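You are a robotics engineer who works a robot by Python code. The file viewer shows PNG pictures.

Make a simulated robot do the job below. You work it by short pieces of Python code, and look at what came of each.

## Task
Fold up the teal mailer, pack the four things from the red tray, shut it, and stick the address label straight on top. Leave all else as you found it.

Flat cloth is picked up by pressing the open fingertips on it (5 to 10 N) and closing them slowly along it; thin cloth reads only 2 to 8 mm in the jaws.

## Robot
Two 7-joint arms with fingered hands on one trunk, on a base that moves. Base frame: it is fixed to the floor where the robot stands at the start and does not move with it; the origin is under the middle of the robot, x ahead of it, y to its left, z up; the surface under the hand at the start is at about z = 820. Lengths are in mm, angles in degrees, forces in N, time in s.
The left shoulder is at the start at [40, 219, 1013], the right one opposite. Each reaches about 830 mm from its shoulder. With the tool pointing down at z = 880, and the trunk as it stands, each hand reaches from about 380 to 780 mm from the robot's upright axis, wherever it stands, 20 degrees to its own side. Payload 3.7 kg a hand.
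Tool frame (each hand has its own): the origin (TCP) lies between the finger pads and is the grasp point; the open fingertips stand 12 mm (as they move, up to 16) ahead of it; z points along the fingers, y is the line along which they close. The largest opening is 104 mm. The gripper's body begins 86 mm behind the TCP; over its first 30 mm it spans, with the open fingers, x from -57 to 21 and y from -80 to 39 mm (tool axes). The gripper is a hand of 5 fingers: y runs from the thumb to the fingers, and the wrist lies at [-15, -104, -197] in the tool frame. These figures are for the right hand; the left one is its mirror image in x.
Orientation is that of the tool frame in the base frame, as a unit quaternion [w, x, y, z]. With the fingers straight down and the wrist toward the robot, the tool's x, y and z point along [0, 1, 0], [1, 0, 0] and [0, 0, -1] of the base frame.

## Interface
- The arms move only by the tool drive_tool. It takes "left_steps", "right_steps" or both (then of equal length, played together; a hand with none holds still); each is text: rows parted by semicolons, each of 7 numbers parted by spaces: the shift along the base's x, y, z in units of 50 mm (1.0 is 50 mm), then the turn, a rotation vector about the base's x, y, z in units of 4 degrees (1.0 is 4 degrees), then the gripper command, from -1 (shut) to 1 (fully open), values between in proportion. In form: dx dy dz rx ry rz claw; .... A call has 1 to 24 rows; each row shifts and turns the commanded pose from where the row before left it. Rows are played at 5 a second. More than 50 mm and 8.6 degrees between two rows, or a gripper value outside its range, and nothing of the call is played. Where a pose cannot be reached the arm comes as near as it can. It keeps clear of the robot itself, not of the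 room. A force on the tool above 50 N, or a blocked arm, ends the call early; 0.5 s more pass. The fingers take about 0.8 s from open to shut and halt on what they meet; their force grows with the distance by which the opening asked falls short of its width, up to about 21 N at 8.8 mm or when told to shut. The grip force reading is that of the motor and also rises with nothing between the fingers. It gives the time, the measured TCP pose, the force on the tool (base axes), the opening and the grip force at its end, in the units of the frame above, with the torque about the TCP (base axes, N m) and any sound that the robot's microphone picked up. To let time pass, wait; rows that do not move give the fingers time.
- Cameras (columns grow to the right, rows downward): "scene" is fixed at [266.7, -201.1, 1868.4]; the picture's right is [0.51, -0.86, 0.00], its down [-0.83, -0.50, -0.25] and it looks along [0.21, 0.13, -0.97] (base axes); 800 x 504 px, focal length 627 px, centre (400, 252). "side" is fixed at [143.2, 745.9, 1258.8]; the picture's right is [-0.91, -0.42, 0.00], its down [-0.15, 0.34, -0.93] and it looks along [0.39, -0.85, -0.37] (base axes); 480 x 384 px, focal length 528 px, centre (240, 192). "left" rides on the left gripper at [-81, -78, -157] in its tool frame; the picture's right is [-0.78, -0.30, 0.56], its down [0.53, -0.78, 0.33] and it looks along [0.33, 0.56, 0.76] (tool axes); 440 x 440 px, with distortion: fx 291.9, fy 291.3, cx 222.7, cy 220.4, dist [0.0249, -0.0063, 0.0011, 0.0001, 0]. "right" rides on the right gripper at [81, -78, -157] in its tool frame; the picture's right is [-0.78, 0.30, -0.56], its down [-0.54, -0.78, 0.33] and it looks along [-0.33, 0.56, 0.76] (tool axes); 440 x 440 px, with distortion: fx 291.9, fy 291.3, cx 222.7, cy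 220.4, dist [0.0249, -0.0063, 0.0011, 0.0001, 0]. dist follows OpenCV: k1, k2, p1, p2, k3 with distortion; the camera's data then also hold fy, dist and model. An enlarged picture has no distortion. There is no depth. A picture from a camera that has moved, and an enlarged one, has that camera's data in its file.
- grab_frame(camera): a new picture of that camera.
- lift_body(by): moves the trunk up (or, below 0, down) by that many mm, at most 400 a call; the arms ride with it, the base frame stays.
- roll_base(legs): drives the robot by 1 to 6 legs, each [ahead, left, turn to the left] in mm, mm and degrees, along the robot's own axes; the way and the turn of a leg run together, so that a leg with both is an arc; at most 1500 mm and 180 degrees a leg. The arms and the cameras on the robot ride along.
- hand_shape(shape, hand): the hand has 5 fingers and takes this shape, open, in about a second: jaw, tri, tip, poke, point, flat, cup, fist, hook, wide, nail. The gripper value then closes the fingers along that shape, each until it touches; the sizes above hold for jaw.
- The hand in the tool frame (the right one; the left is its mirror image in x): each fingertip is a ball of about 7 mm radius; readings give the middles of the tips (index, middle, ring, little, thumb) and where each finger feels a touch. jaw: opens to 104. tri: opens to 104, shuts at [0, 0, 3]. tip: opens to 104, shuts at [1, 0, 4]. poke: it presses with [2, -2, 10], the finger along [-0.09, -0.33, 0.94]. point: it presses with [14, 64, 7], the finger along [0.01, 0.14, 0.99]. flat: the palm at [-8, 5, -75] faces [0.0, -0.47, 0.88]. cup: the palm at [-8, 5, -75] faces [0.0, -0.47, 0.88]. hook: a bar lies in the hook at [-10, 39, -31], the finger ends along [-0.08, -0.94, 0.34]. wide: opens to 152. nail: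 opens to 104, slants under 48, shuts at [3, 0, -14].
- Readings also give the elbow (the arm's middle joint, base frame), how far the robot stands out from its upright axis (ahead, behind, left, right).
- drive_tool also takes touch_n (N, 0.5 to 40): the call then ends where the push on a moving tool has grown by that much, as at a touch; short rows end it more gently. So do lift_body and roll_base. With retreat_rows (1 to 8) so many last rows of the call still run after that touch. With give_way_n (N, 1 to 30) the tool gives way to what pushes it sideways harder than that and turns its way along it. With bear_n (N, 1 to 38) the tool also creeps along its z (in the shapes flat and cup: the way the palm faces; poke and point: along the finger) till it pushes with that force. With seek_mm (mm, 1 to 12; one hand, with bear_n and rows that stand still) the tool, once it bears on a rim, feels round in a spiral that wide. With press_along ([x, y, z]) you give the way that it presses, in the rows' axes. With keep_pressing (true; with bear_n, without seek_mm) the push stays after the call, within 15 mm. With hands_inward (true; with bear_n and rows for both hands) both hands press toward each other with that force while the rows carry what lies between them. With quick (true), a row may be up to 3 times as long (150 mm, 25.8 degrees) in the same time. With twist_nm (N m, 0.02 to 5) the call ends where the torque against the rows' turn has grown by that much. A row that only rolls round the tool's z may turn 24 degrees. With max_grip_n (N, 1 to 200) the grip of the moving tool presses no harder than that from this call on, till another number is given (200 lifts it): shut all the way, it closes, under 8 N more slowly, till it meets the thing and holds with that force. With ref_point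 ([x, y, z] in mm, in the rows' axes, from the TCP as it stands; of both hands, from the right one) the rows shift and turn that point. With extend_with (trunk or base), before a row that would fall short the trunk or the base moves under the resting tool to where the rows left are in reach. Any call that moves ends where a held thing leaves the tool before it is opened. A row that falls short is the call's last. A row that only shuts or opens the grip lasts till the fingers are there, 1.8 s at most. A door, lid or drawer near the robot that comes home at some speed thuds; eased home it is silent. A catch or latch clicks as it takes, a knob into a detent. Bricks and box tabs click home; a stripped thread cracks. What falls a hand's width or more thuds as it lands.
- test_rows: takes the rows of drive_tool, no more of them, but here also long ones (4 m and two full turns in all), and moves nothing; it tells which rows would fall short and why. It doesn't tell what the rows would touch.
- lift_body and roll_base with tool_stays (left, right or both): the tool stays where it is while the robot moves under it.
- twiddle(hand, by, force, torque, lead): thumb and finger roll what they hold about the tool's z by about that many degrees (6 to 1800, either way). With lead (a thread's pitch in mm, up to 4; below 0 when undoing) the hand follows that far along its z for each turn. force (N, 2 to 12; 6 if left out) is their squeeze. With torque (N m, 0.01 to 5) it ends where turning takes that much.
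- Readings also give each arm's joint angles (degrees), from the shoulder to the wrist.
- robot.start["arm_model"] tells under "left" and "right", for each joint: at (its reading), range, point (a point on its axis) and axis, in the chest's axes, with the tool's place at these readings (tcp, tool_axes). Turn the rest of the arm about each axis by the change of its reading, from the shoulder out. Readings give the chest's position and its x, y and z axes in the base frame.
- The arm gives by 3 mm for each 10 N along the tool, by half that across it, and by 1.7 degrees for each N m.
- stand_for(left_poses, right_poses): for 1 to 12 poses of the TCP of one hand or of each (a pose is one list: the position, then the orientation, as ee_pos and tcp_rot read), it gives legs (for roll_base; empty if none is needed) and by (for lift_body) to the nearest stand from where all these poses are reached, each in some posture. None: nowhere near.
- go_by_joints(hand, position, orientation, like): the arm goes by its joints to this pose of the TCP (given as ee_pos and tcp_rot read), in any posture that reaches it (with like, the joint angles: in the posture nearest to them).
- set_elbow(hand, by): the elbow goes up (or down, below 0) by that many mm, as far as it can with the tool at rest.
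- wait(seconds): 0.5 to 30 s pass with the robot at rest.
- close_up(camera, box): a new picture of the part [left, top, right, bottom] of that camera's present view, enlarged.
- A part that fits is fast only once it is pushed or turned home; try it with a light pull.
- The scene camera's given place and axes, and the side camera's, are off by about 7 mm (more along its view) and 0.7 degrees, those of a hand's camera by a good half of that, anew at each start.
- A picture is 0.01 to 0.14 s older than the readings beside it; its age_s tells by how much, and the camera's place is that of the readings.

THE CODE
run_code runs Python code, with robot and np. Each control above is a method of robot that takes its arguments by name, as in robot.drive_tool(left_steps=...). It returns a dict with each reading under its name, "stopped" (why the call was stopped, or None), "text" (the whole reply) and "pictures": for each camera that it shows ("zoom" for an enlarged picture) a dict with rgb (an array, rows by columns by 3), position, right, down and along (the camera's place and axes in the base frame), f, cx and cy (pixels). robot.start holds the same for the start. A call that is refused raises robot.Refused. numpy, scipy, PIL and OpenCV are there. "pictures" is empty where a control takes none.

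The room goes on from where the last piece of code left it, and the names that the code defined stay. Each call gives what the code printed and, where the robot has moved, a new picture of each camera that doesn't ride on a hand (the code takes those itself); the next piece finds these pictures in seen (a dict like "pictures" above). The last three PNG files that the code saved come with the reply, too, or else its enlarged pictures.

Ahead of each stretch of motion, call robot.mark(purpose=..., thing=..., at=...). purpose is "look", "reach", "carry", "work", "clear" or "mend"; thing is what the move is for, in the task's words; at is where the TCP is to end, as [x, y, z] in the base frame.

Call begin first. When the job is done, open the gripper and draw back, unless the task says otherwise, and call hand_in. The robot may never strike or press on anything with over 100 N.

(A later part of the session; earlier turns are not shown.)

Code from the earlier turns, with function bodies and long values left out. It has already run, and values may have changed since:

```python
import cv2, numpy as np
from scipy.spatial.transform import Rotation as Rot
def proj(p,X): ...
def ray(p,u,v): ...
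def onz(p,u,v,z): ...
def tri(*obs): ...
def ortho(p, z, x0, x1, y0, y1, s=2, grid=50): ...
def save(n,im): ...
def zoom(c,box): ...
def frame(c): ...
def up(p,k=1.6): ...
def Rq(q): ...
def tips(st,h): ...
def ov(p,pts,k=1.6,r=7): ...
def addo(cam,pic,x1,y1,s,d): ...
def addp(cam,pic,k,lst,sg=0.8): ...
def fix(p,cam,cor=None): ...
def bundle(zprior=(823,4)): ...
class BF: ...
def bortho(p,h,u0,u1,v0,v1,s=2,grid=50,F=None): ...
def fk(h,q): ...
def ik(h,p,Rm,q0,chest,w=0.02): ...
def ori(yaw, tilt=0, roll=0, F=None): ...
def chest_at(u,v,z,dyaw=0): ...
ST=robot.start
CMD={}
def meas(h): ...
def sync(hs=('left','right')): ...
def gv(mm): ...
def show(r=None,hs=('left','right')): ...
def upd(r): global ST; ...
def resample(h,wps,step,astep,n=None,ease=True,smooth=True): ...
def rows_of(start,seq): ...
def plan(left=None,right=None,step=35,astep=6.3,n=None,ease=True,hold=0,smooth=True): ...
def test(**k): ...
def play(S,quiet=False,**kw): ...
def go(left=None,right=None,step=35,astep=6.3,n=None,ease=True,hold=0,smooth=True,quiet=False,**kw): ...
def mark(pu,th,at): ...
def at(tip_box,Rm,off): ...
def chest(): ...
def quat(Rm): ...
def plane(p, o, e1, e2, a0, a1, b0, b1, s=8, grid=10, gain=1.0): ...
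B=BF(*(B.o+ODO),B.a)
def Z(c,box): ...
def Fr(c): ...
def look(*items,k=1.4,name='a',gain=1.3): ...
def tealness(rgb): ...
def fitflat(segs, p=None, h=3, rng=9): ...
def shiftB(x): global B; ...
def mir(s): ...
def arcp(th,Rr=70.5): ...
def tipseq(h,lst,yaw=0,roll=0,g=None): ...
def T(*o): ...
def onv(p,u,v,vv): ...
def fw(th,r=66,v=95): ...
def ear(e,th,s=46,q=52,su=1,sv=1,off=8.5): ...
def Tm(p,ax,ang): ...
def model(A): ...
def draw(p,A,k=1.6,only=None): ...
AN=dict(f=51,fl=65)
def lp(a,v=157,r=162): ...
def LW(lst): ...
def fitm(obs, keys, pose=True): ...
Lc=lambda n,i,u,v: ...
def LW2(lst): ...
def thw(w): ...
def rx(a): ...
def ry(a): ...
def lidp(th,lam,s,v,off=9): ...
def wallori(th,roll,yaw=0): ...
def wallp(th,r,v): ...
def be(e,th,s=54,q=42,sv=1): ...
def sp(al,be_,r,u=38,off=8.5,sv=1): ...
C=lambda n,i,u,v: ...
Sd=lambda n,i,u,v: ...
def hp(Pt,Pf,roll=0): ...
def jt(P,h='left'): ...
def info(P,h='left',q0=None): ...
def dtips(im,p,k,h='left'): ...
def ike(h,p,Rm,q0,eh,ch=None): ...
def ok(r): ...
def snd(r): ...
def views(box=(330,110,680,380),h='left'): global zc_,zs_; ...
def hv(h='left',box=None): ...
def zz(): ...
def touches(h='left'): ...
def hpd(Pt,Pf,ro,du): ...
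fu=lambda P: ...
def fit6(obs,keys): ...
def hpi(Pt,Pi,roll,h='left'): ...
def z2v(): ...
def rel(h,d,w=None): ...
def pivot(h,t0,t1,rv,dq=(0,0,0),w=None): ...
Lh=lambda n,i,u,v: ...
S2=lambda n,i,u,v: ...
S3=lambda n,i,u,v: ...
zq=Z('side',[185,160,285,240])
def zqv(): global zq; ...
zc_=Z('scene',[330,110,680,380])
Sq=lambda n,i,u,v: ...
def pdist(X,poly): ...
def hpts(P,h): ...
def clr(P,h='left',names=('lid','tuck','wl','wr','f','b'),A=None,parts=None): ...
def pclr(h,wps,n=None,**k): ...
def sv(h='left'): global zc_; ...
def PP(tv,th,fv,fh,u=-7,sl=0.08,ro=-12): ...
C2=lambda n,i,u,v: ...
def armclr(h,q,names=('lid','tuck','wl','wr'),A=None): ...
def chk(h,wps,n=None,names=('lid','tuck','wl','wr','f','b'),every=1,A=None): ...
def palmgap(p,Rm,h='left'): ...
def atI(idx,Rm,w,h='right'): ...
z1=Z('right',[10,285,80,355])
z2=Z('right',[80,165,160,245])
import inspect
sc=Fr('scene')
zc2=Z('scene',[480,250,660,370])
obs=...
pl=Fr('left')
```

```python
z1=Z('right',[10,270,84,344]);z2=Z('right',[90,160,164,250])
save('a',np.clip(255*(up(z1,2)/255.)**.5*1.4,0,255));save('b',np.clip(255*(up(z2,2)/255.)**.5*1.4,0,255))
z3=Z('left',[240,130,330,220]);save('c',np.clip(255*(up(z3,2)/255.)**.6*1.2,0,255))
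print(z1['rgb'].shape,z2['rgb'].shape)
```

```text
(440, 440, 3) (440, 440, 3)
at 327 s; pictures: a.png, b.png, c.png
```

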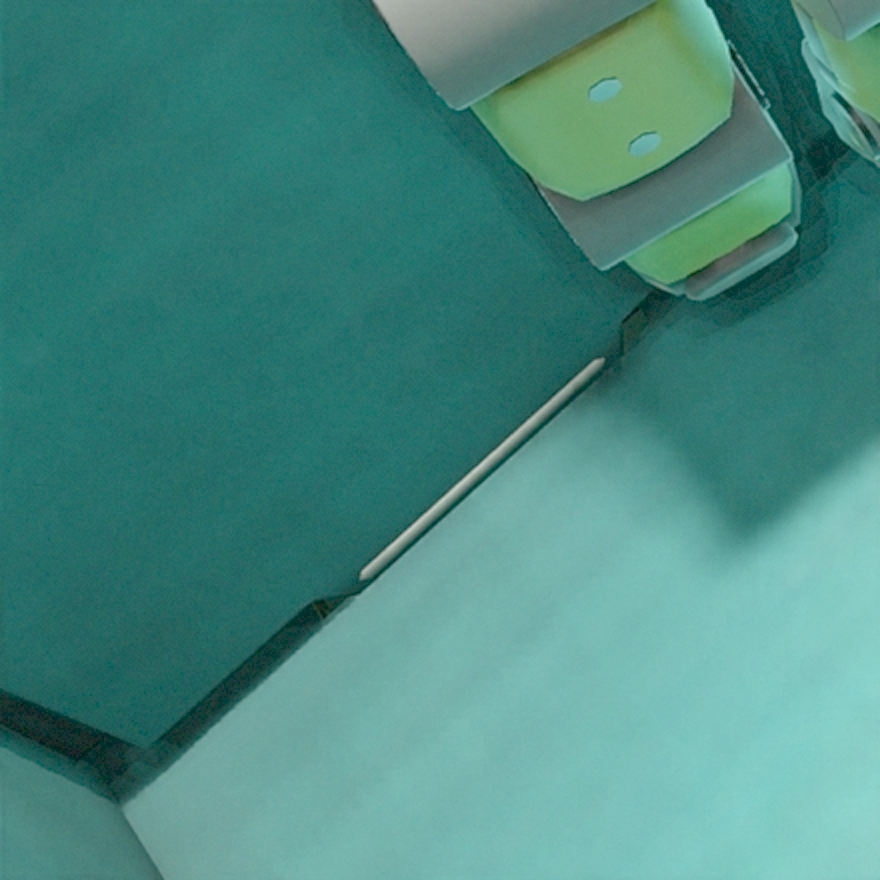

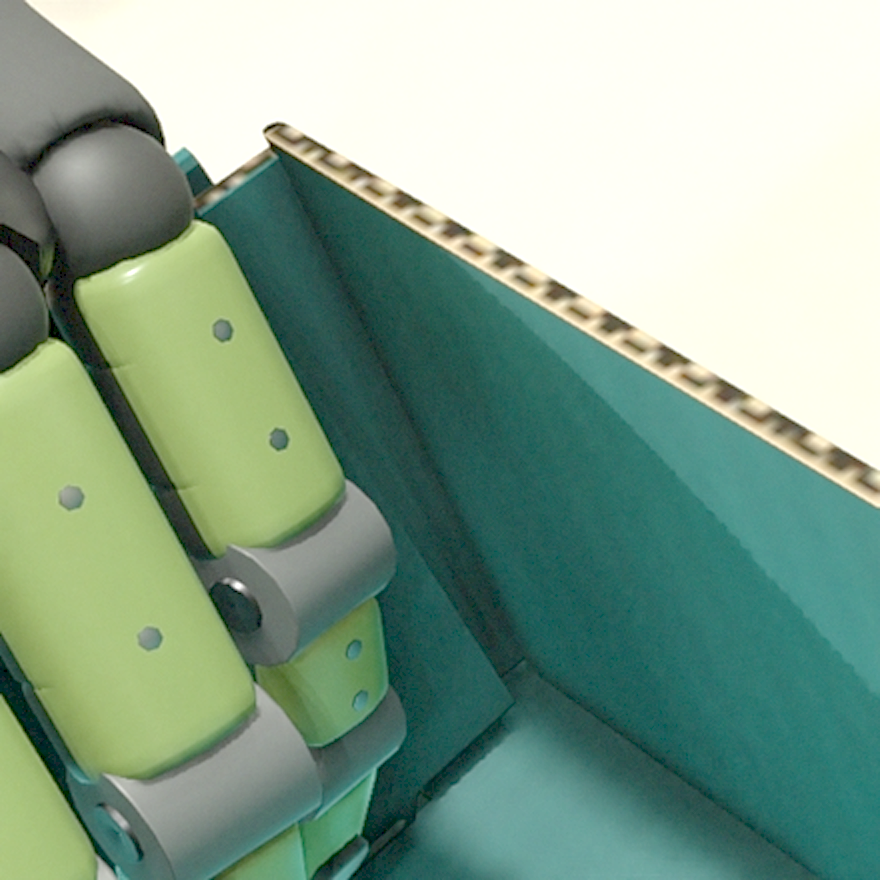

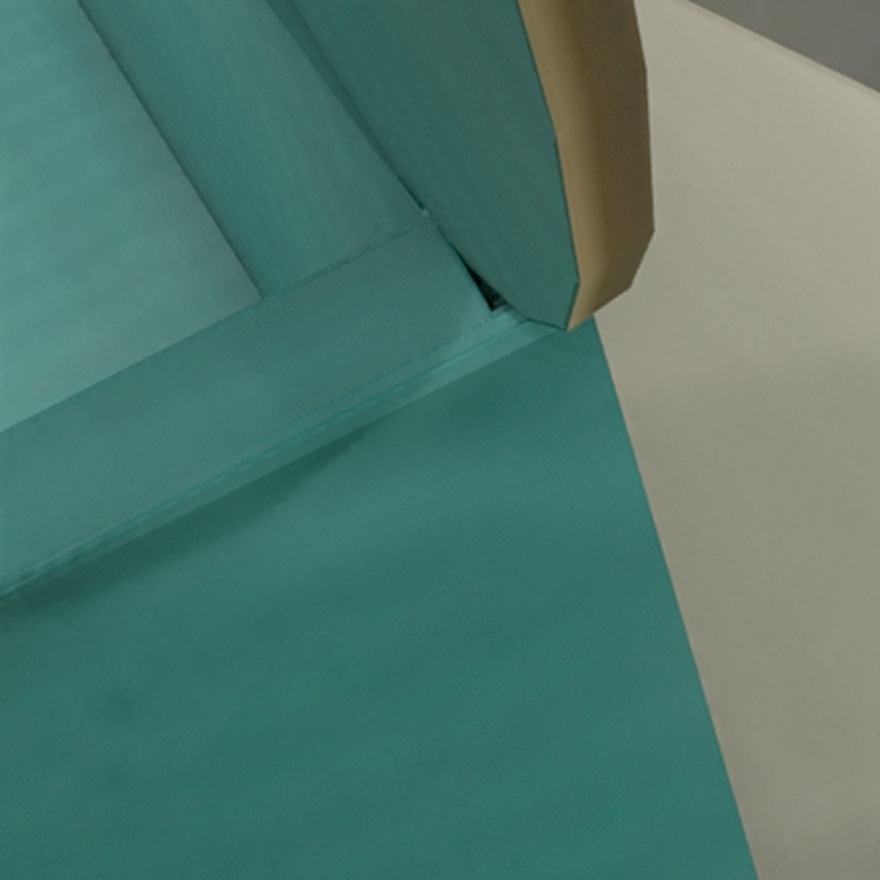

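```python
shiftB([1,-5.5,0]);AN['f']=82.5;AN['b']=91;AN['lid']=9
show()
touches('left');touches('right')
print('cmdL',jt((CMD['left'][0],CMD['left'][1],14),'left').round(0).tolist())
PL=pivot('left',(20,14,2),(20,14,2),(10,0,0),(0,0,5))
print(jt((PL[0],PL[1],14),'left').round(0).tolist(),clr((PL[0]+[0,0,11],PL[1],14),'left'))
for dv in(60,75,90):
    P=rel('right',(0,dv,0));print(dv,jt(P,'right').round(0).tolist(),clr(P,'right',names=('lid','tuck','wl','wr')));q=info(P,'right');print(armclr('right',q))
```

```text
t 327.0 stopped None {'left_mean force': [-8.63, 7.82, 30.89], 'left_touch': [[-6.3, 4.7, 2.2], None, [31.3, 6.9, 6.6], [49.6, 14.6, -74.8], [-2.6, -7.1, 3.9]], 'right_mean force': [9.34, -2.44, 0.34], 'right_touch': [[8.2, 16.1, 4.6], [-9.0, 9.9, 4.4], None, None, None]}
  left tcp [ -2.7 109.6  17.5] err [ 2.7 -0.4 16.7] F [-9.9  5.9 30.9] w 14.8 gf 7.9 elbow [-220.  342.  168.] q [ 70.  22. -68.  61. 118. -87. -65.]
    tips [[-9.9, 99.8, 17.6], [7.7, 95.8, 14.6], [25.1, 98.2, 13.9], [41.4, 99.1, 21.0], [-6.5, 121.2, 13.3]]
  right tcp [ 72.1 -36.   69.9] err [ 4.1 -0.3  2.8] F [10.2 -0.2  0.3] w 18.4 gf 0.1 elbow [-162. -407.   92.] q [ 42.  42. -33. 102.  76. -59.  40.]
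    tips [[87.3, -22.0, 71.0], [88.7, -34.7, 58.9], [94.6, -46.3, 51.0], [103.6, -64.5, 47.8], [55.3, -40.4, 68.1]]
touch 0 [ -9.4 104.9  18. ]
touch 2 [25.9 99.7  5.2]
touch 3 [ 63.9 109.   79.3]
touch 4 [ -6.2 115.8  12.8]
touch 0 [ 83.4 -21.4  72.6]
touch 1 [ 82.4 -35.   60.4]
cmdL [[-12.0, 96.0, 3.0], [4.0, 95.0, -3.0], [21.0, 94.0, -5.0], [41.0, 98.0, 4.0], [-7.0, 123.0, -5.0], [68.0, 254.0, 154.0], [-35.0, 224.0, 154.0]]
[[-12.0, 95.0, 8.0], [4.0, 95.0, 2.0], [21.0, 94.0, 0.0], [41.0, 96.0, 10.0], [-7.0, 123.0, 5.0], [68.0, 224.0, 185.0], [-35.0, 195.0, 179.0]] [(3, 'fing', 'table'), (5, 'palm', 'f'), (8, 'cam', 'wl')]
60 [[80.0, 37.0, 69.0], [85.0, 26.0, 56.0], [91.0, 14.0, 47.0], [99.0, -7.0, 47.0], [53.0, 20.0, 65.0], [34.0, -157.0, 193.0], [19.0, -59.0, 234.0]] [(35, 'cam', 'tuck'), (35, 'wrist', 'wr'), (38, 'fing', 'table')]
w 18 [[80, 37, 69], [85, 26, 56], [91, 14, 47], [99, -7, 47], [53, 20, 65], [34, -157, 193], [19, -59, 234]] q [45, 34, -38, 99, 68, -59, 45] e 0.0 elb [-141. -367.   84.]
((17, 'wr'), [-251, -365, 84])
75 [[80.0, 52.0, 69.0], [85.0, 41.0, 56.0], [91.0, 29.0, 47.0], [99.0, 8.0, 47.0], [53.0, 35.0, 65.0], [34.0, -142.0, 193.0], [19.0, -44.0, 234.0]] [(34, 'wrist', 'wr'), (35, 'cam', 'tuck'), (38, 'fing', 'table')]
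w 18 [[80, 52, 69], [85, 41, 56], [91, 29, 47], [99, 8, 47], [53, 35, 65], [34, -142, 193], [19, -44, 234]] q [46, 32, -39, 98, 66, -59, 47] e 0.0 elb [-136. -355.   83.]
((8, 'wr'), [-244, -355, 83])
90 [[80.0, 67.0, 69.0], [85.0, 56.0, 56.0], [91.0, 44.0, 47.0], [99.0, 23.0, 47.0], [53.0, 50.0, 65.0], [34.0, -127.0, 193.0], [19.0, -29.0, 234.0]] [(34, 'wrist', 'wr'), (35, 'cam', 'tuck'), (36, 'wrist', 'lid')]
w 18 [[80, 67, 69], [85, 56, 56], [91, 44, 47], [99, 23, 47], [53, 50, 65], [34, -127, 193], [19, -29, 234]] q [47, 30, -40, 97, 64, -59, 48] e 0.0 elb [-132. -343.   82.]
((2, 'wr'), [-237, -344, 82])
at 327 s; pictures: none, as the robot has not moved
```

```python
Rr=wallori(90,46,13)
P1=atI((94,-15,68),wallori(90,46,19),20);P2=atI((96,30,66),wallori(90,46,15),20);P3=atI((93,60,65),Rr,20);P4=atI((77,62,65),Rr,20)
chk('right',[P1,P2,P3,P4],names=('lid','tuck','wl','wr'),every=2)
PL=pivot('left',(20,14,2),(20,14,2),(8,0,0),(0,0,5),w=0)
robot.mark(purpose='work',thing='front wall of the teal mailer',at=P4[0].round(0).tolist())
r=ok(go(left=[PL],right=[P1,P2,P3],n=7,quiet=True));snd(r)
r=go(right=[P4],n=5,hold=2);snd(r);touches('left');touches('right');show(r,['left'])
z1=Z('right',[0,120,260,380]);save('a',np.clip(255*(up(z1,2)/255.)**.5*1.4,0,255));sv('right')
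```

```text
0 [ 79. -30.  66.] [(37, 'fing', 'table'), (42, 'cam', 'tuck')] ((44, 'wr'), [-278, -398, 90]) [42, 41, -34, 102, 72, -58, 44] e0
2 [81. 21. 64.] [(21, 'wrist', 'wr'), (35, 'fing', 'table')] ((4, 'wr'), [-257, -364, 77]) [43, 34, -37, 103, 57, -59, 57] e0
4 [62. 52. 63.] [(-4, 'wrist', 'wr'), (-1, 'wrist', 'lid')] ((-26, 'wr'), [-252, -344, 66]) [43, 30, -39, 106, 48, -61, 65] e0
sound: []
t 331.4 stopped None {'left_mean force': [-4.45, 2.62, 21.19], 'left_touch': [[-6.2, 5.5, 2.6], None, [31.0, 8.9, 6.3], [55.1, 20.3, -75.7], [-2.8, -5.7, 2.3]], 'right_mean force': [9.12, -1.21, -0.71], 'right_touch': [[6.7, 13.3, 5.1], [-10.7, 10.4, 4.9], None, None, None]}
  right tcp [65.2 50.6 62.9] err [ 3.2 -1.1 -0.2] F [7.  0.5 0.1] w 17.4 gf 0.0 elbow [-141. -348.   72.] q [ 44.  31. -41. 106.  49. -60.  66.]
    tips [[79.6, 61.8, 64.6], [80.9, 49.7, 52.1], [86.0, 35.9, 43.8], [93.1, 17.1, 40.2], [47.0, 48.6, 60.0]]
sound: []
touch 0 [ -9.8 101.7  17.3]
touch 2 [25.1 97.7  4. ]
touch 3 [70.7 94.1 77.1]
touch 4 [ -6.7 112.8  15.6]
touch 0 [76.2 61.7 64.2]
touch 1 [76.2 49.1 51.9]
t 331.4 stopped None {'left_mean force': [-4.45, 2.62, 21.19], 'left_touch': [[-6.2, 5.5, 2.6], None, [31.0, 8.9, 6.3], [55.1, 20.3, -75.7], [-2.8, -5.7, 2.3]], 'right_mean force': [9.12, -1.21, -0.71], 'right_touch': [[6.7, 13.3, 5.1], [-10.7, 10.4, 4.9], None, None, None]}
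  left tcp [ -3.2 107.4  17.6] err [ 2.2 -1.8  9.8] F [-4.1  1.8 21.1] w 14.2 gf 7.8 elbow [-211.  339.  178.] q [ 73.  21. -71.  63. 114. -87. -59.]
    tips [[-10.4, 95.5, 17.0], [7.3, 94.3, 12.6], [23.6, 95.4, 11.8], [41.2, 97.2, 18.6], [-7.3, 119.3, 15.1]]
at 331 s; pictures: scene, side, a.png, c.png
```

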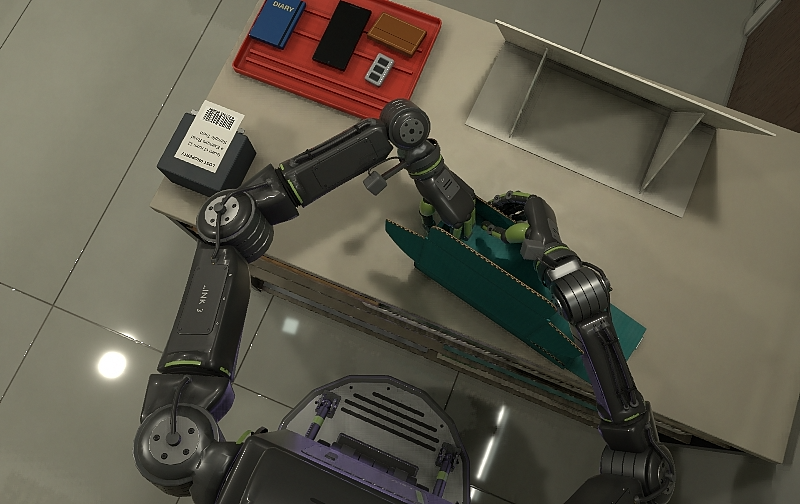

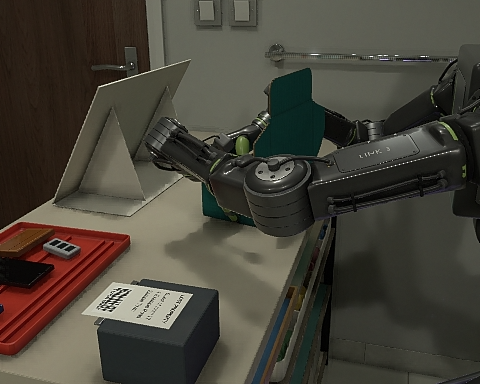

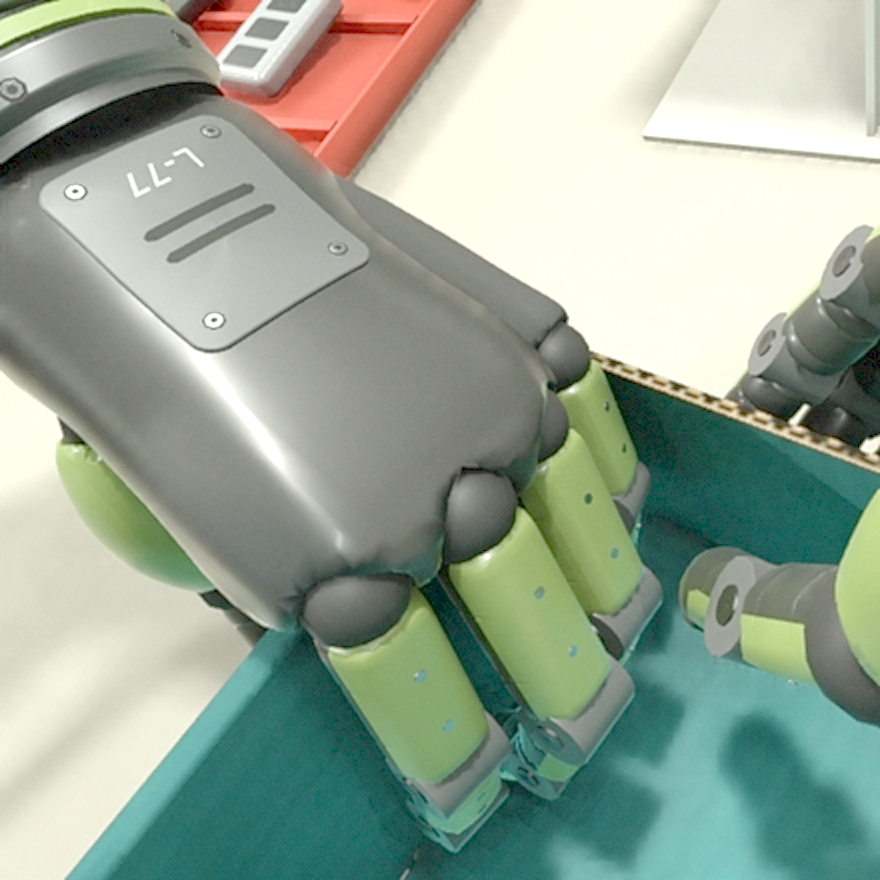

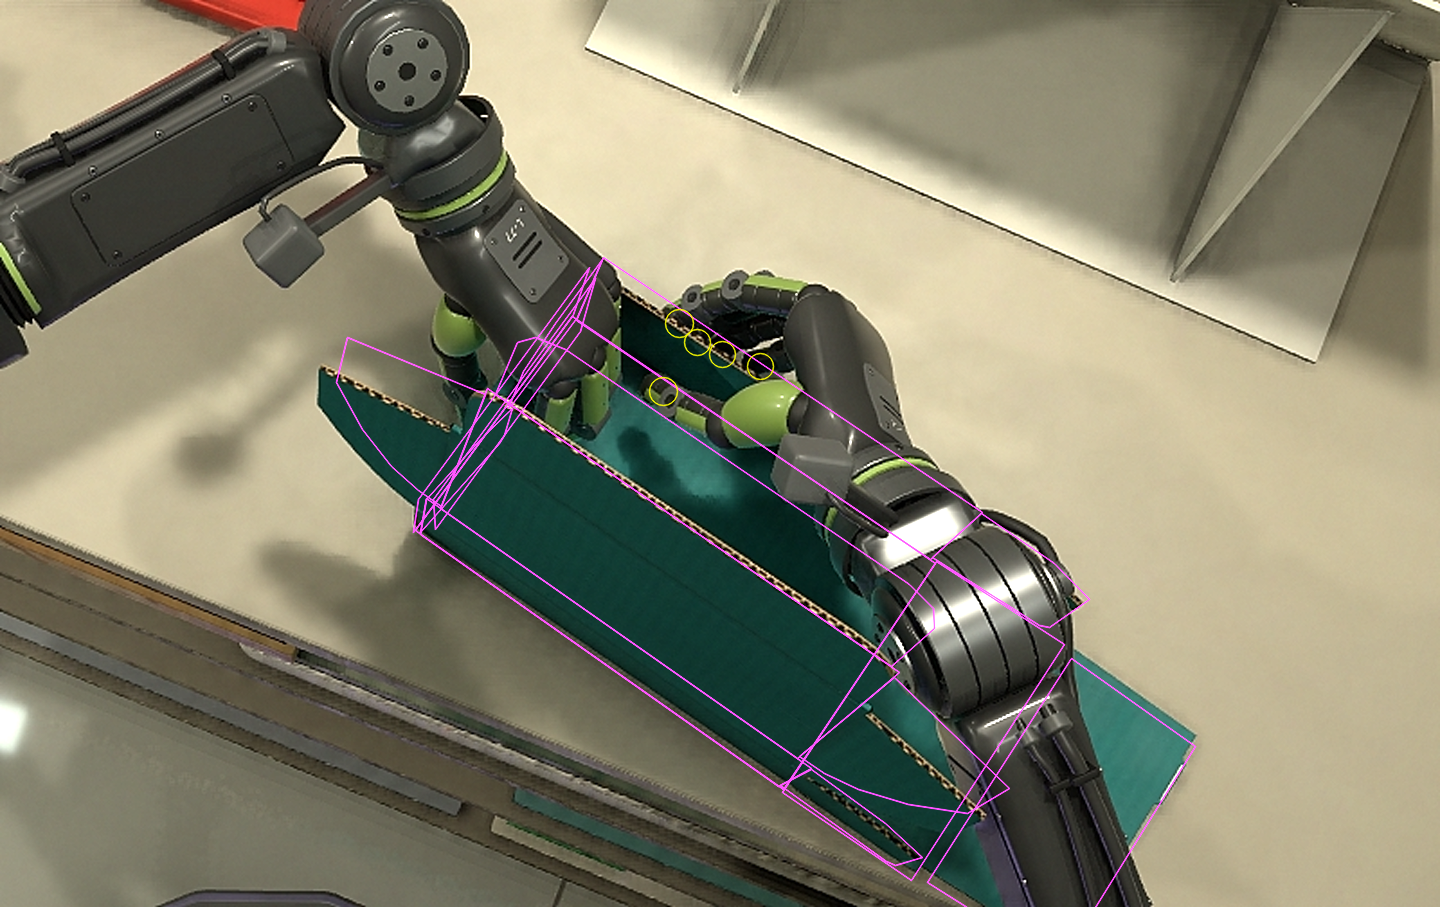

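```python
pr=hv('right');pl=Fr('left');save('c',np.clip(255*(up(pl,2)/255.)**.6*1.2,0,255))
z2=Z('scene',[400,220,470,290]);save('b',np.clip(255*(up(z2,1.5)/255.)**.5*1.4,0,255))
print(proj(pr,B.w([[-38,106,3],[38,106,3],[-70,109,3],[-70,109,76]])).round(0),proj(pl,B.w([[-72,113,76]])).round(0))
```

```text
[[104. 399.]
 [166. 307.]
 [ 69. 446.]
 [-19. 442.]] [[321. 174.]]
at 331 s; pictures: a.png, c.png, b.png
```

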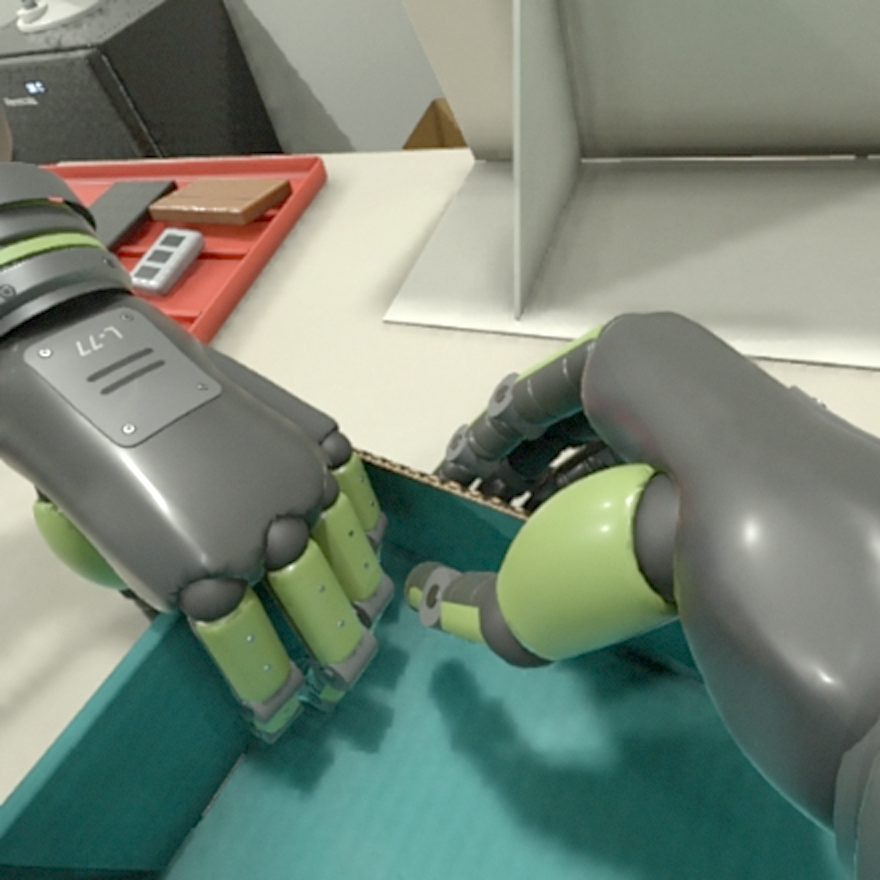

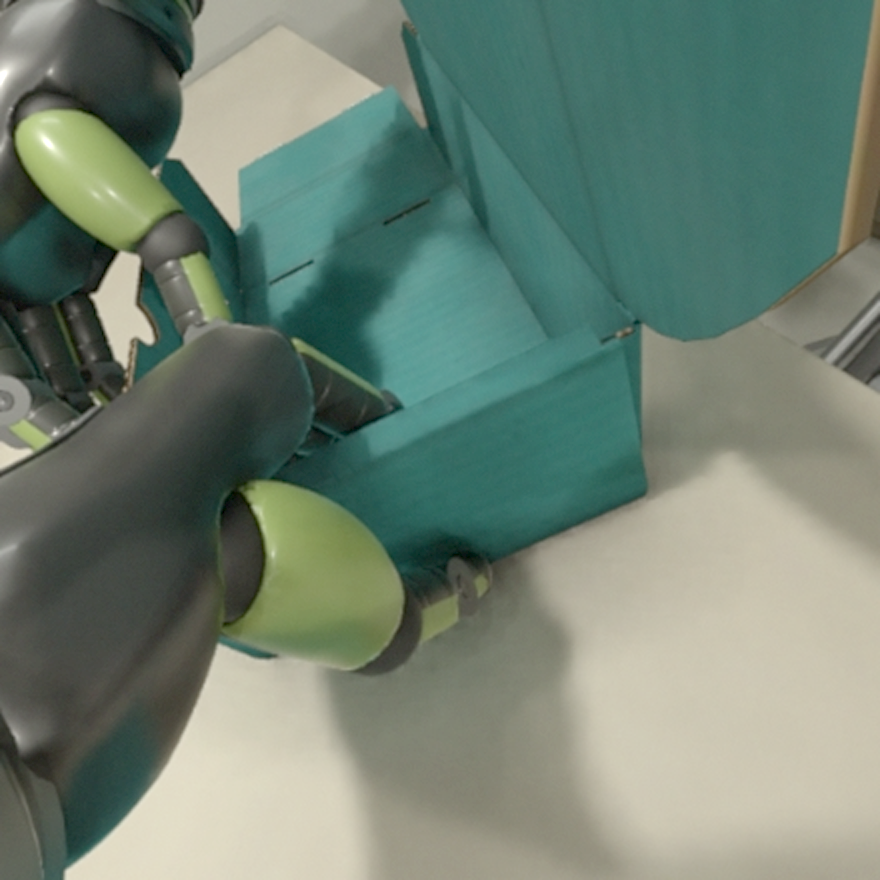

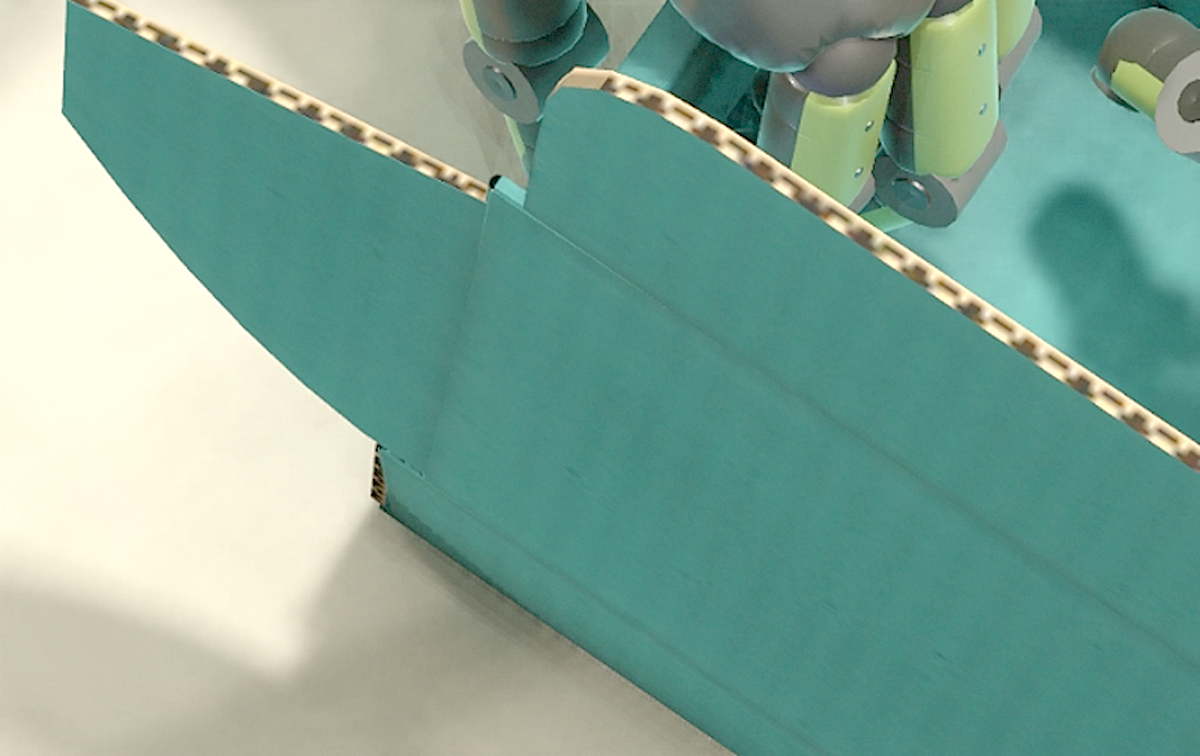

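```python
AN['f']=89;AN['b']=85;AN['lid']=10
for yw in (20,24,28):
    P=atI((78.5,60,65),wallori(90,46,yw),20);print(yw,clr(P,'right',names=('lid','tuck','wl','wr')));q=info(P,'right');print(armclr('right',q))
print({k:v for k,v in ST.items() if 'torque' in k})
PLa=pivot('left',(20,14,2),(20,14,2),(-8,0,0),(0,0,3),w=0)
print(jt((PLa[0],PLa[1],14),'left').round(0).tolist())
print(ST['text'])
```

```text
20 [(34, 'fing', 'table'), (38, 'wrist', 'wr'), (42, 'wrist', 'lid')]
w 20 [[79, 60, 65], [82, 49, 52], [88, 36, 43], [95, 16, 43], [48, 44, 61], [19, -131, 189], [11, -32, 230]] q [45, 31, -40, 101, 60, -59, 54] e 0.0 elb [-138. -352.   77.]
((8, 'wr'), [-245, -352, 77])
24 [(34, 'fing', 'table'), (52, 'wrist', 'wr'), (54, 'thumb', 'table')]
w 20 [[79, 60, 65], [83, 50, 52], [90, 37, 43], [98, 17, 43], [49, 42, 61], [33, -134, 189], [17, -37, 230]] q [46, 31, -39, 98, 65, -59, 47] e 0.0 elb [-135. -349.   79.]
((17, 'wr'), [-242, -349, 79])
28 [(34, 'fing', 'table'), (54, 'thumb', 'table'), (63, 'cam', 'tuck')]
w 20 [[79, 60, 65], [84, 50, 52], [91, 38, 43], [101, 18, 43], [51, 40, 61], [46, -137, 189], [24, -41, 230]] q [46, 30, -38, 95, 70, -61, 40] e 0.0 elb [-133. -343.   79.]
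((24, 'wr'), [-238, -343, 79])
{'left_torque': [-0.14, -1.21, -0.24], 'right_torque': [0.03, -0.02, -0.07]}
[[-12.0, 96.0, 11.0], [4.0, 95.0, 5.0], [21.0, 94.0, 3.0], [41.0, 98.0, 12.0], [-7.0, 123.0, 3.0], [68.0, 254.0, 162.0], [-35.0, 224.0, 162.0]]
time: 331.4
left_ee_pos: [547.5, -124.2, 835.9]
left_tcp_rot: [0.041, 0.988, -0.043, -0.139]
left_contact_force: [-3.9, 2.2, 21.1]
left_mean force: [-4.45, 2.62, 21.19]
left_torque: [-0.14, -1.21, -0.24]
left_gripper_width: 14.2
left_grasp_force: 7.8
left_shape: jaw
left_fingertips: [[-6.7, 11.6, 3.7], [11.6, 12.8, 3.2], [27.4, 11.9, -0.6], [42.5, 11.1, -12.0], [-3.3, -12.2, 2.4]]
left_touch: [[-6.2, 5.5, 2.6], -, [31.0, 8.9, 6.3], [55.1, 20.3, -75.7], [-2.8, -5.7, 2.3]]
left_joint angles: [73.1, 21.1, -70.6, 62.6, 114.4, -86.9, -58.6]
left_elbow: [362.5, 126.4, 995.9]
right_ee_pos: [610.2, -187.2, 881.2]
right_tcp_rot: [-0.292, 0.606, 0.693, 0.259]
right_contact_force: [7.0, -0.2, 0.1]
right_mean force: [9.12, -1.21, -0.71]
right_torque: [0.03, -0.02, -0.07]
right_gripper_width: 17.4
right_grasp_force: 0.0
right_shape: jaw
right_fingertips: [[6.5, 16.6, 4.4], [-10.9, 15.1, 4.4], [-27.0, 16.9, -0.3], [-43.4, 19.6, -12.1], [-0.5, -18.2, 3.5]]
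right_touch: [[6.7, 13.3, 5.1], [-10.7, 10.4, 4.9], -, -, -]
right_joint angles: [43.7, 30.8, -40.8, 106.1, 49.1, -60.0, 65.6]
right_elbow: [366.9, -564.8, 890.1]
right joints allow a turn about the tool's z of: [140.0, -190.0]
trunk travel left (down, up): [-318.0, 153.0]
robot x, y, heading: [75.1, -231.4, 7.4]
stands out: [633.0, 391.0, 392.0, 447.0]
chest position: [76.0, -230.4, 1079.5]
chest axes: [[0.9915, 0.1301, -0.0006], [-0.1301, 0.9915, 0.0001], [0.0006, 0.0, 1.0]]
stops so far: 1
at 331 s; pictures: none, as the robot has not moved
```

```python
PR=atI((78.5,61,65),wallori(90,46,26),20)
robot.mark(purpose='work',thing='left inner wall of the teal mailer',at=CMD['left'][0].round(0).tolist())
r=ok(go(left=[PLa],right=[PR],n=4,quiet=True));snd(r)
PLb=pivot('left',(49.6,14.6,-74.8),(49.6,14.6,-74.8),(0,4,0),(0,0,-10),w=0)
print(jt((PLb[0],PLb[1],14),'left').round(0).tolist())
r=go(left=[PLb],n=4,hold=2);snd(r);touches('left');touches('right');show(r,['right']);print(np.array(r['left_torque'])@B.R)
pr=Fr('right');c=proj(pr,B.w([[-38,106,3]]))[0];z1=Z('right',[int(c[0]-45),int(c[1]-45),int(c[0]+45),int(min(440,c[1]+45))]);save('a',np.clip(255*(up(z1,2)/255.)**.5*1.4,0,255));sv('right')
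```

```text
sound: []
[[-15.0, 96.0, 6.0], [0.0, 95.0, -1.0], [17.0, 94.0, -3.0], [37.0, 98.0, 4.0], [-11.0, 123.0, -2.0], [75.0, 254.0, 152.0], [-28.0, 224.0, 158.0]]
t 334.0 stopped None {'left_mean force': [-6.02, 1.54, 30.16], 'left_touch': [[-6.2, 4.4, 2.0], None, [30.9, 8.7, 7.6], [55.2, 19.9, -76.2], [-1.4, -7.0, 2.6]], 'right_mean force': [7.27, 1.76, 1.8], 'right_touch': [[7.0, 13.3, 6.1], None, None, None, None]}
  left tcp [ -2.5 108.8  18.3] err [ 6.7 -1.1 14.4] F [-5.6  0.8 29.3] w 13.9 gf 8.3 elbow [-213.  334.  169.] q [ 70.  21. -67.  58. 119. -89. -64.]
    tips [[-8.9, 98.4, 19.5], [7.8, 95.1, 14.8], [23.6, 97.0, 13.3], [42.7, 97.9, 19.5], [-3.8, 120.4, 14.0]]
sound: []
touch 0 [ -8.9 104.5  19.2]
touch 2 [24.9 97.1  4.2]
touch 3 [ 73.  102.9  77.6]
touch 4 [ -4.7 115.2  14.7]
touch 0 [75.4 62.3 66.3]
t 334.0 stopped None {'left_mean force': [-6.02, 1.54, 30.16], 'left_touch': [[-6.2, 4.4, 2.0], None, [30.9, 8.7, 7.6], [55.2, 19.9, -76.2], [-1.4, -7.0, 2.6]], 'right_mean force': [7.27, 1.76, 1.8], 'right_touch': [[7.0, 13.3, 6.1], None, None, None, None]}
  right tcp [67.5 48.2 65.4] err [1.3 0.7 2.3] F [7.2 2.  1. ] w 18.8 gf 0.1 elbow [-132. -351.   86.] q [ 48.  31. -41.  96.  69. -58.  44.]
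    tips [[79.9, 61.4, 66.2], [84.8, 51.3, 54.7], [91.0, 38.6, 46.2], [102.1, 21.9, 42.5], [50.2, 42.2, 62.5]]
[ 0.5 -2.5 -0.3]
at 334 s; pictures: scene, side, a.png, c.png
```

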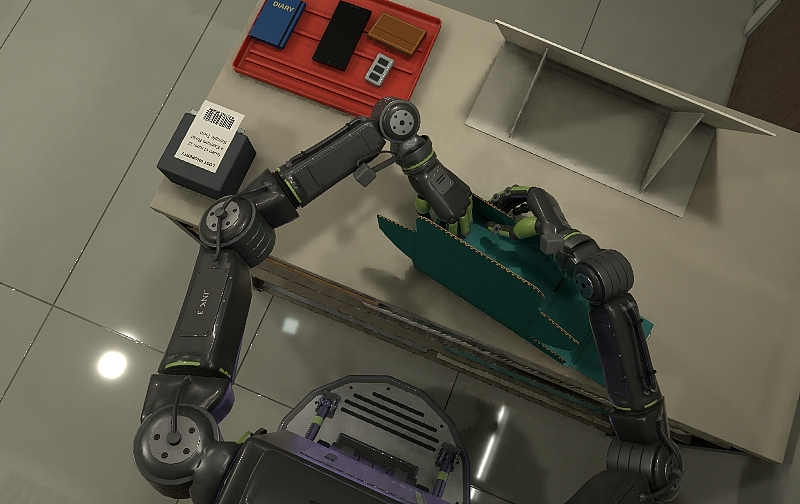

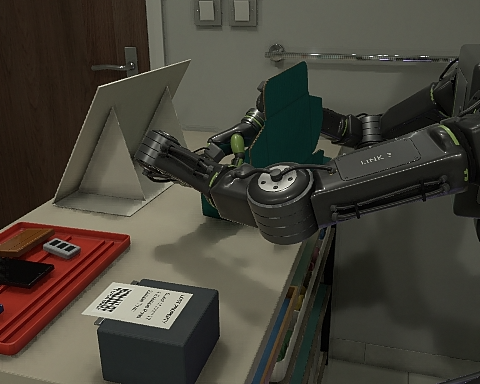

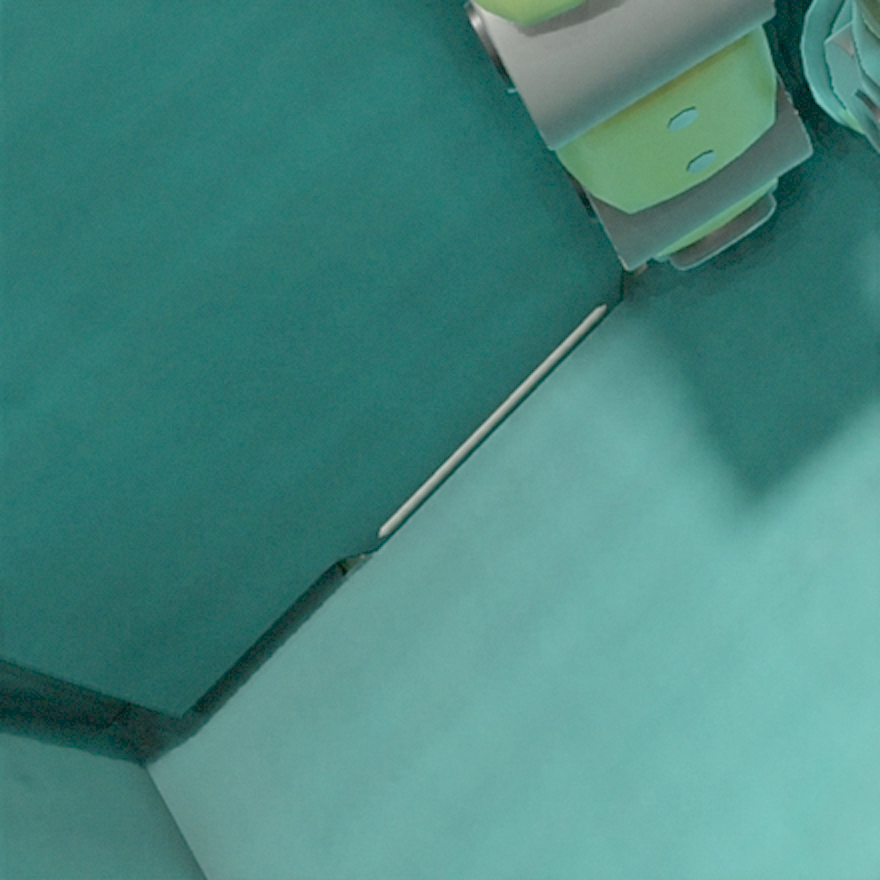

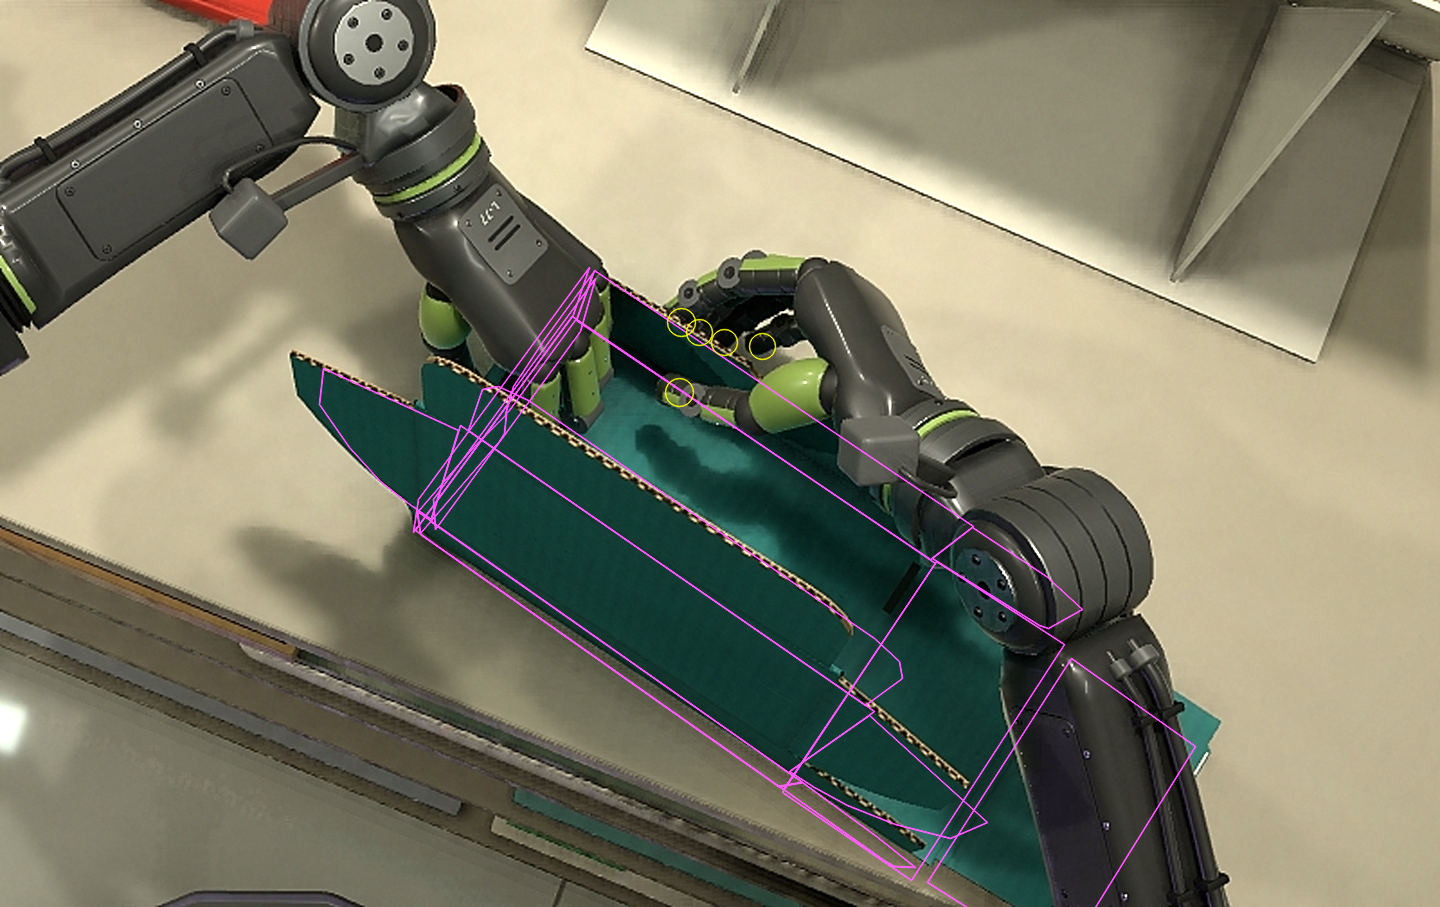

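```python
def handgap(PL,PR):
    a=hpts(PL,'left');b=hpts(PR,'right');o=[]
    for k,(X,r1) in a.items():
        for m,(Y,r2) in b.items():
            o.append((round(float((np.linalg.norm(X[:,None]-Y[None],axis=2)-r1[:,None]-r2[None]).min())),k,m))
    return sorted(o)[0]
pm,Rm=meas('left')
Rl=Rot.from_rotvec(np.radians(B.R@np.array([0,-6.,0]))).as_matrix()@Rot.from_rotvec(np.radians(B.R@np.array([4.,0,0]))).as_matrix()@Rm
PLn=(B.w([25,96.5,3.5])-Rl@np.array([30.9,8.7,7.6]),Rl,14)
print(jt(PLn,'left').round(0).tolist(),B.l(PLn[0]+Rl@np.array([55.2,19.9,-76.2])),clr(PLn,'left'))
res=[]
q0=np.array(ST['right_joint angles'])
for yaw in (30,45,60,75,90):
  for tilt in (-10,5,20,35):
    for roll in (0,15,30,45):
        Rm_=ori(yaw,tilt,roll)
        P=atI((-36,108.3,88),Rm_,6)
        q,e_,pts=ik('right',P[0],P[1],q0,chest())
        if e_>1: continue
        c=clr(P,'right',names=('lid','tuck','wl','wr','f'))[0];a=armclr('right',q)[0];g=handgap(PLn,P)
        res.append((min(c[0],a[0],g[0]),yaw,tilt,roll,c,a,g,q.round(0).astype(int).tolist()))
for x in sorted(res,reverse=True)[:14]: print(x)
print(np.round(B.R.T@wallori(90,46,26),2),np.round(B.R.T@ori(26,0,46),2))
```

```text
[[-10.0, 93.0, 15.0], [6.0, 92.0, 12.0], [23.0, 92.0, 12.0], [41.0, 94.0, 24.0], [-4.0, 121.0, 11.0], [50.0, 239.0, 188.0], [-52.0, 211.0, 171.0]] [65.1 97.2 81.8] [(3, 'thumb', 'table'), (4, 'fing', 'table'), (5, 'palm', 'f')]
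(-11, 30, 35, 15, (-11, 'palm', 'lid'), (66, 'wr'), (7, 'fing', 'fing'), [35, 16, -57, 130, -10, -79, 62])
(-12, 90, 35, 45, (10, 'cam', 'lid'), (3, 'wr'), (-12, 'palm', 'fing'), [40, 17, -30, 88, 98, -68, -10])
(-13, 45, 35, 0, (-13, 'thumb', 'lid'), (44, 'wr'), (3, 'fing', 'fing'), [40, 22, -57, 130, 4, -70, 44])
(-13, 30, 20, 0, (-13, 'palm', 'lid'), (4, 'wr'), (5, 'palm', 'fing'), [59, 14, -67, 124, 14, -98, 62])
(-14, 90, 20, 30, (-1, 'cam', 'tuck'), (-7, 'wr'), (-14, 'palm', 'fing'), [52, 17, -39, 86, 93, -76, -14])
(-14, 90, 20, 15, (-14, 'cam', 'tuck'), (-13, 'wr'), (-12, 'palm', 'fing'), [54, 21, -43, 95, 87, -70, -16])
(-14, 75, 20, 45, (-1, 'cam', 'tuck'), (-6, 'wr'), (-14, 'palm', 'fing'), [45, 21, -37, 93, 91, -66, 5])
(-15, 75, 20, 30, (-14, 'cam', 'tuck'), (-15, 'wr'), (-15, 'palm', 'fing'), [49, 25, -43, 100, 83, -63, 5])
(-15, 45, -10, 45, (8, 'cam', 'tuck'), (-10, 'wr'), (-15, 'palm', 'fing'), [55, 22, -45, 93, 84, -74, 33])
(-15, 30, 35, 30, (-15, 'palm', 'lid'), (67, 'lid'), (7, 'palm', 'fing'), [24, 14, -47, 130, -7, -69, 64])
(-16, 90, 35, 15, (-7, 'cam', 'lid'), (-16, 'wr'), (-12, 'palm', 'fing'), [42, 23, -37, 100, 89, -59, -24])
(-16, 75, 5, 30, (-15, 'cam', 'tuck'), (-11, 'wr'), (-16, 'palm', 'fing'), [59, 18, -46, 89, 87, -78, 4])
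(-16, 30, 35, 45, (-16, 'palm', 'lid'), (57, 'lid'), (4, 'fing', 'fing'), [13, 9, -37, 130, -2, -58, 63])
(-17, 60, 5, 45, (-2, 'cam', 'tuck'), (-9, 'wr'), (-17, 'palm', 'fing'), [51, 23, -42, 95, 86, -69, 20])
[[-0.3  0.9 -0.3]
 [ 0.6  0.4  0.7]
 [ 0.7 -0.  -0.7]] [[-0.3  0.9 -0.3]
 [ 0.6  0.4  0.7]
 [ 0.7  0.  -0.7]]
at 334 s; pictures: none, as the robot has not moved
```

```python
Tt=np.array([(-6.3,4.7,2.2),(31.3,6.9,6.6),(49.6,14.6,-74.8),(-2.6,-7.1,3.9)]);Tb=np.array([(-9.4,104.9,18),(25.9,99.7,5.2),(63.9,109,79.3),(-6.2,115.8,12.8)])-[-2.7,109.6,17.5]
R1=B.R@Rot.align_vectors(Tb,Tt)[0].as_matrix()
def rotB(rv,Rm): return Rot.from_rotvec(np.radians(B.R@np.array(rv,float))).as_matrix()@Rm
pm,Rm=meas('left')
print('meas vs state1',np.degrees(Rot.from_matrix(Rm@R1.T).as_rotvec())@B.R,'cmd vs state1',np.degrees(Rot.from_matrix(CMD['left'][1]@R1.T).as_rotvec())@B.R)
ring=np.array([31,8,7]);kn=np.array([49.6,14.6,-74.8])
Ra=rotB((0,-7,0),rotB((4,0,0),Rm));W1=(B.w([24,96.5,-3])-Ra@ring,Ra,0)
Rb=rotB((-1,-3,0),R1);W2=(B.w([24,98.5,-3])-Rb@ring,Rb,0)
for W in(W1,W2): print(B.l(W[0]+W[1]@kn),jt((W[0],W[1],14),'left').round(0).tolist(),clr((W[0]+[0,0,7],W[1],14),'left'))
robot.mark(purpose='mend',thing='left inner wall of the teal mailer',at=W2[0].round(0).tolist())
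r=go(left=[W1,W2],n=6,hold=1,smooth=False);snd(r);touches('left');touches('right');show(r,['right']);print(np.array(r['left_torque'])@B.R,'knuckle',B.l(meas('left')[0]+meas('left')[1]@kn))
pr=hv('right',[60,160,240,400]);sv('right')
```

```text
meas vs state1 [0.3 2.8 0.1] cmd vs state1 [0.1 8.4 0.8]
[ 56.8 101.6  74.3] [[-12.0, 92.0, 8.0], [5.0, 92.0, 4.0], [22.0, 91.0, 5.0], [40.0, 93.0, 17.0], [-6.0, 120.0, 3.0], [45.0, 238.0, 181.0], [-57.0, 210.0, 163.0]] [(3, 'thumb', 'table'), (4, 'fing', 'table'), (8, 'palm', 'f')]
[ 58.5 110.3  72.9] [[-12.0, 96.0, 9.0], [5.0, 95.0, 5.0], [22.0, 94.0, 6.0], [40.0, 97.0, 17.0], [-5.0, 123.0, 2.0], [50.0, 256.0, 167.0], [-52.0, 227.0, 153.0]] [(1, 'thumb', 'table'), (5, 'fing', 'table'), (6, 'palm', 'f')]
t 335.9 stopped None {'left_touch': [[-6.1, 6.3, 2.0], [14.7, 10.1, 9.7], [29.5, 8.4, 7.3], [47.6, 14.2, -73.5], [-3.2, -4.8, 3.6]], 'right_touch': [[8.0, 11.0, 4.8], None, None, None, None]}
  left tcp [ -4.2 109.5  14.1] err [ 0.7 -0.3  6.5] F [-2.3  1.5 13.8] w 14.6 gf 8.1 elbow [-227.  354.  165.] q [ 69.  25. -67.  66. 118. -84. -67.]
    tips [[-10.6, 98.8, 14.9], [5.8, 95.7, 13.4], [22.1, 97.2, 12.5], [39.1, 97.7, 21.4], [-7.0, 118.8, 10.5]]
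sound: []
touch 0 [-10.8 103.3  14.8]
touch 1 [ 8.2 96.4  4.7]
touch 2 [23.2 97.6  4. ]
touch 3 [ 55.7 109.4  79.5]
touch 4 [ -7.9 113.5  10.1]
touch 0 [75.1 61.3 66.3]
t 335.9 stopped None {'left_touch': [[-6.1, 6.3, 2.0], [14.7, 10.1, 9.7], [29.5, 8.4, 7.3], [47.6, 14.2, -73.5], [-3.2, -4.8, 3.6]], 'right_touch': [[8.0, 11.0, 4.8], None, None, None, None]}
  right tcp [69.2 48.4 63.8] err [3.  0.8 0.7] F [ 3.8 -1.7  1.4] w 18.5 gf 0.0 elbow [-132. -350.   86.] q [ 48.  31. -41.  97.  69. -58.  44.]
    tips [[80.5, 62.0, 65.8], [86.5, 51.4, 53.1], [92.7, 38.8, 44.6], [103.8, 22.1, 40.9], [51.9, 42.4, 60.9]]
[ 0.1 -0.3 -0.2] knuckle [ 57.9 109.2  80.5]
at 336 s; pictures: scene, side, a.png, c.png
```

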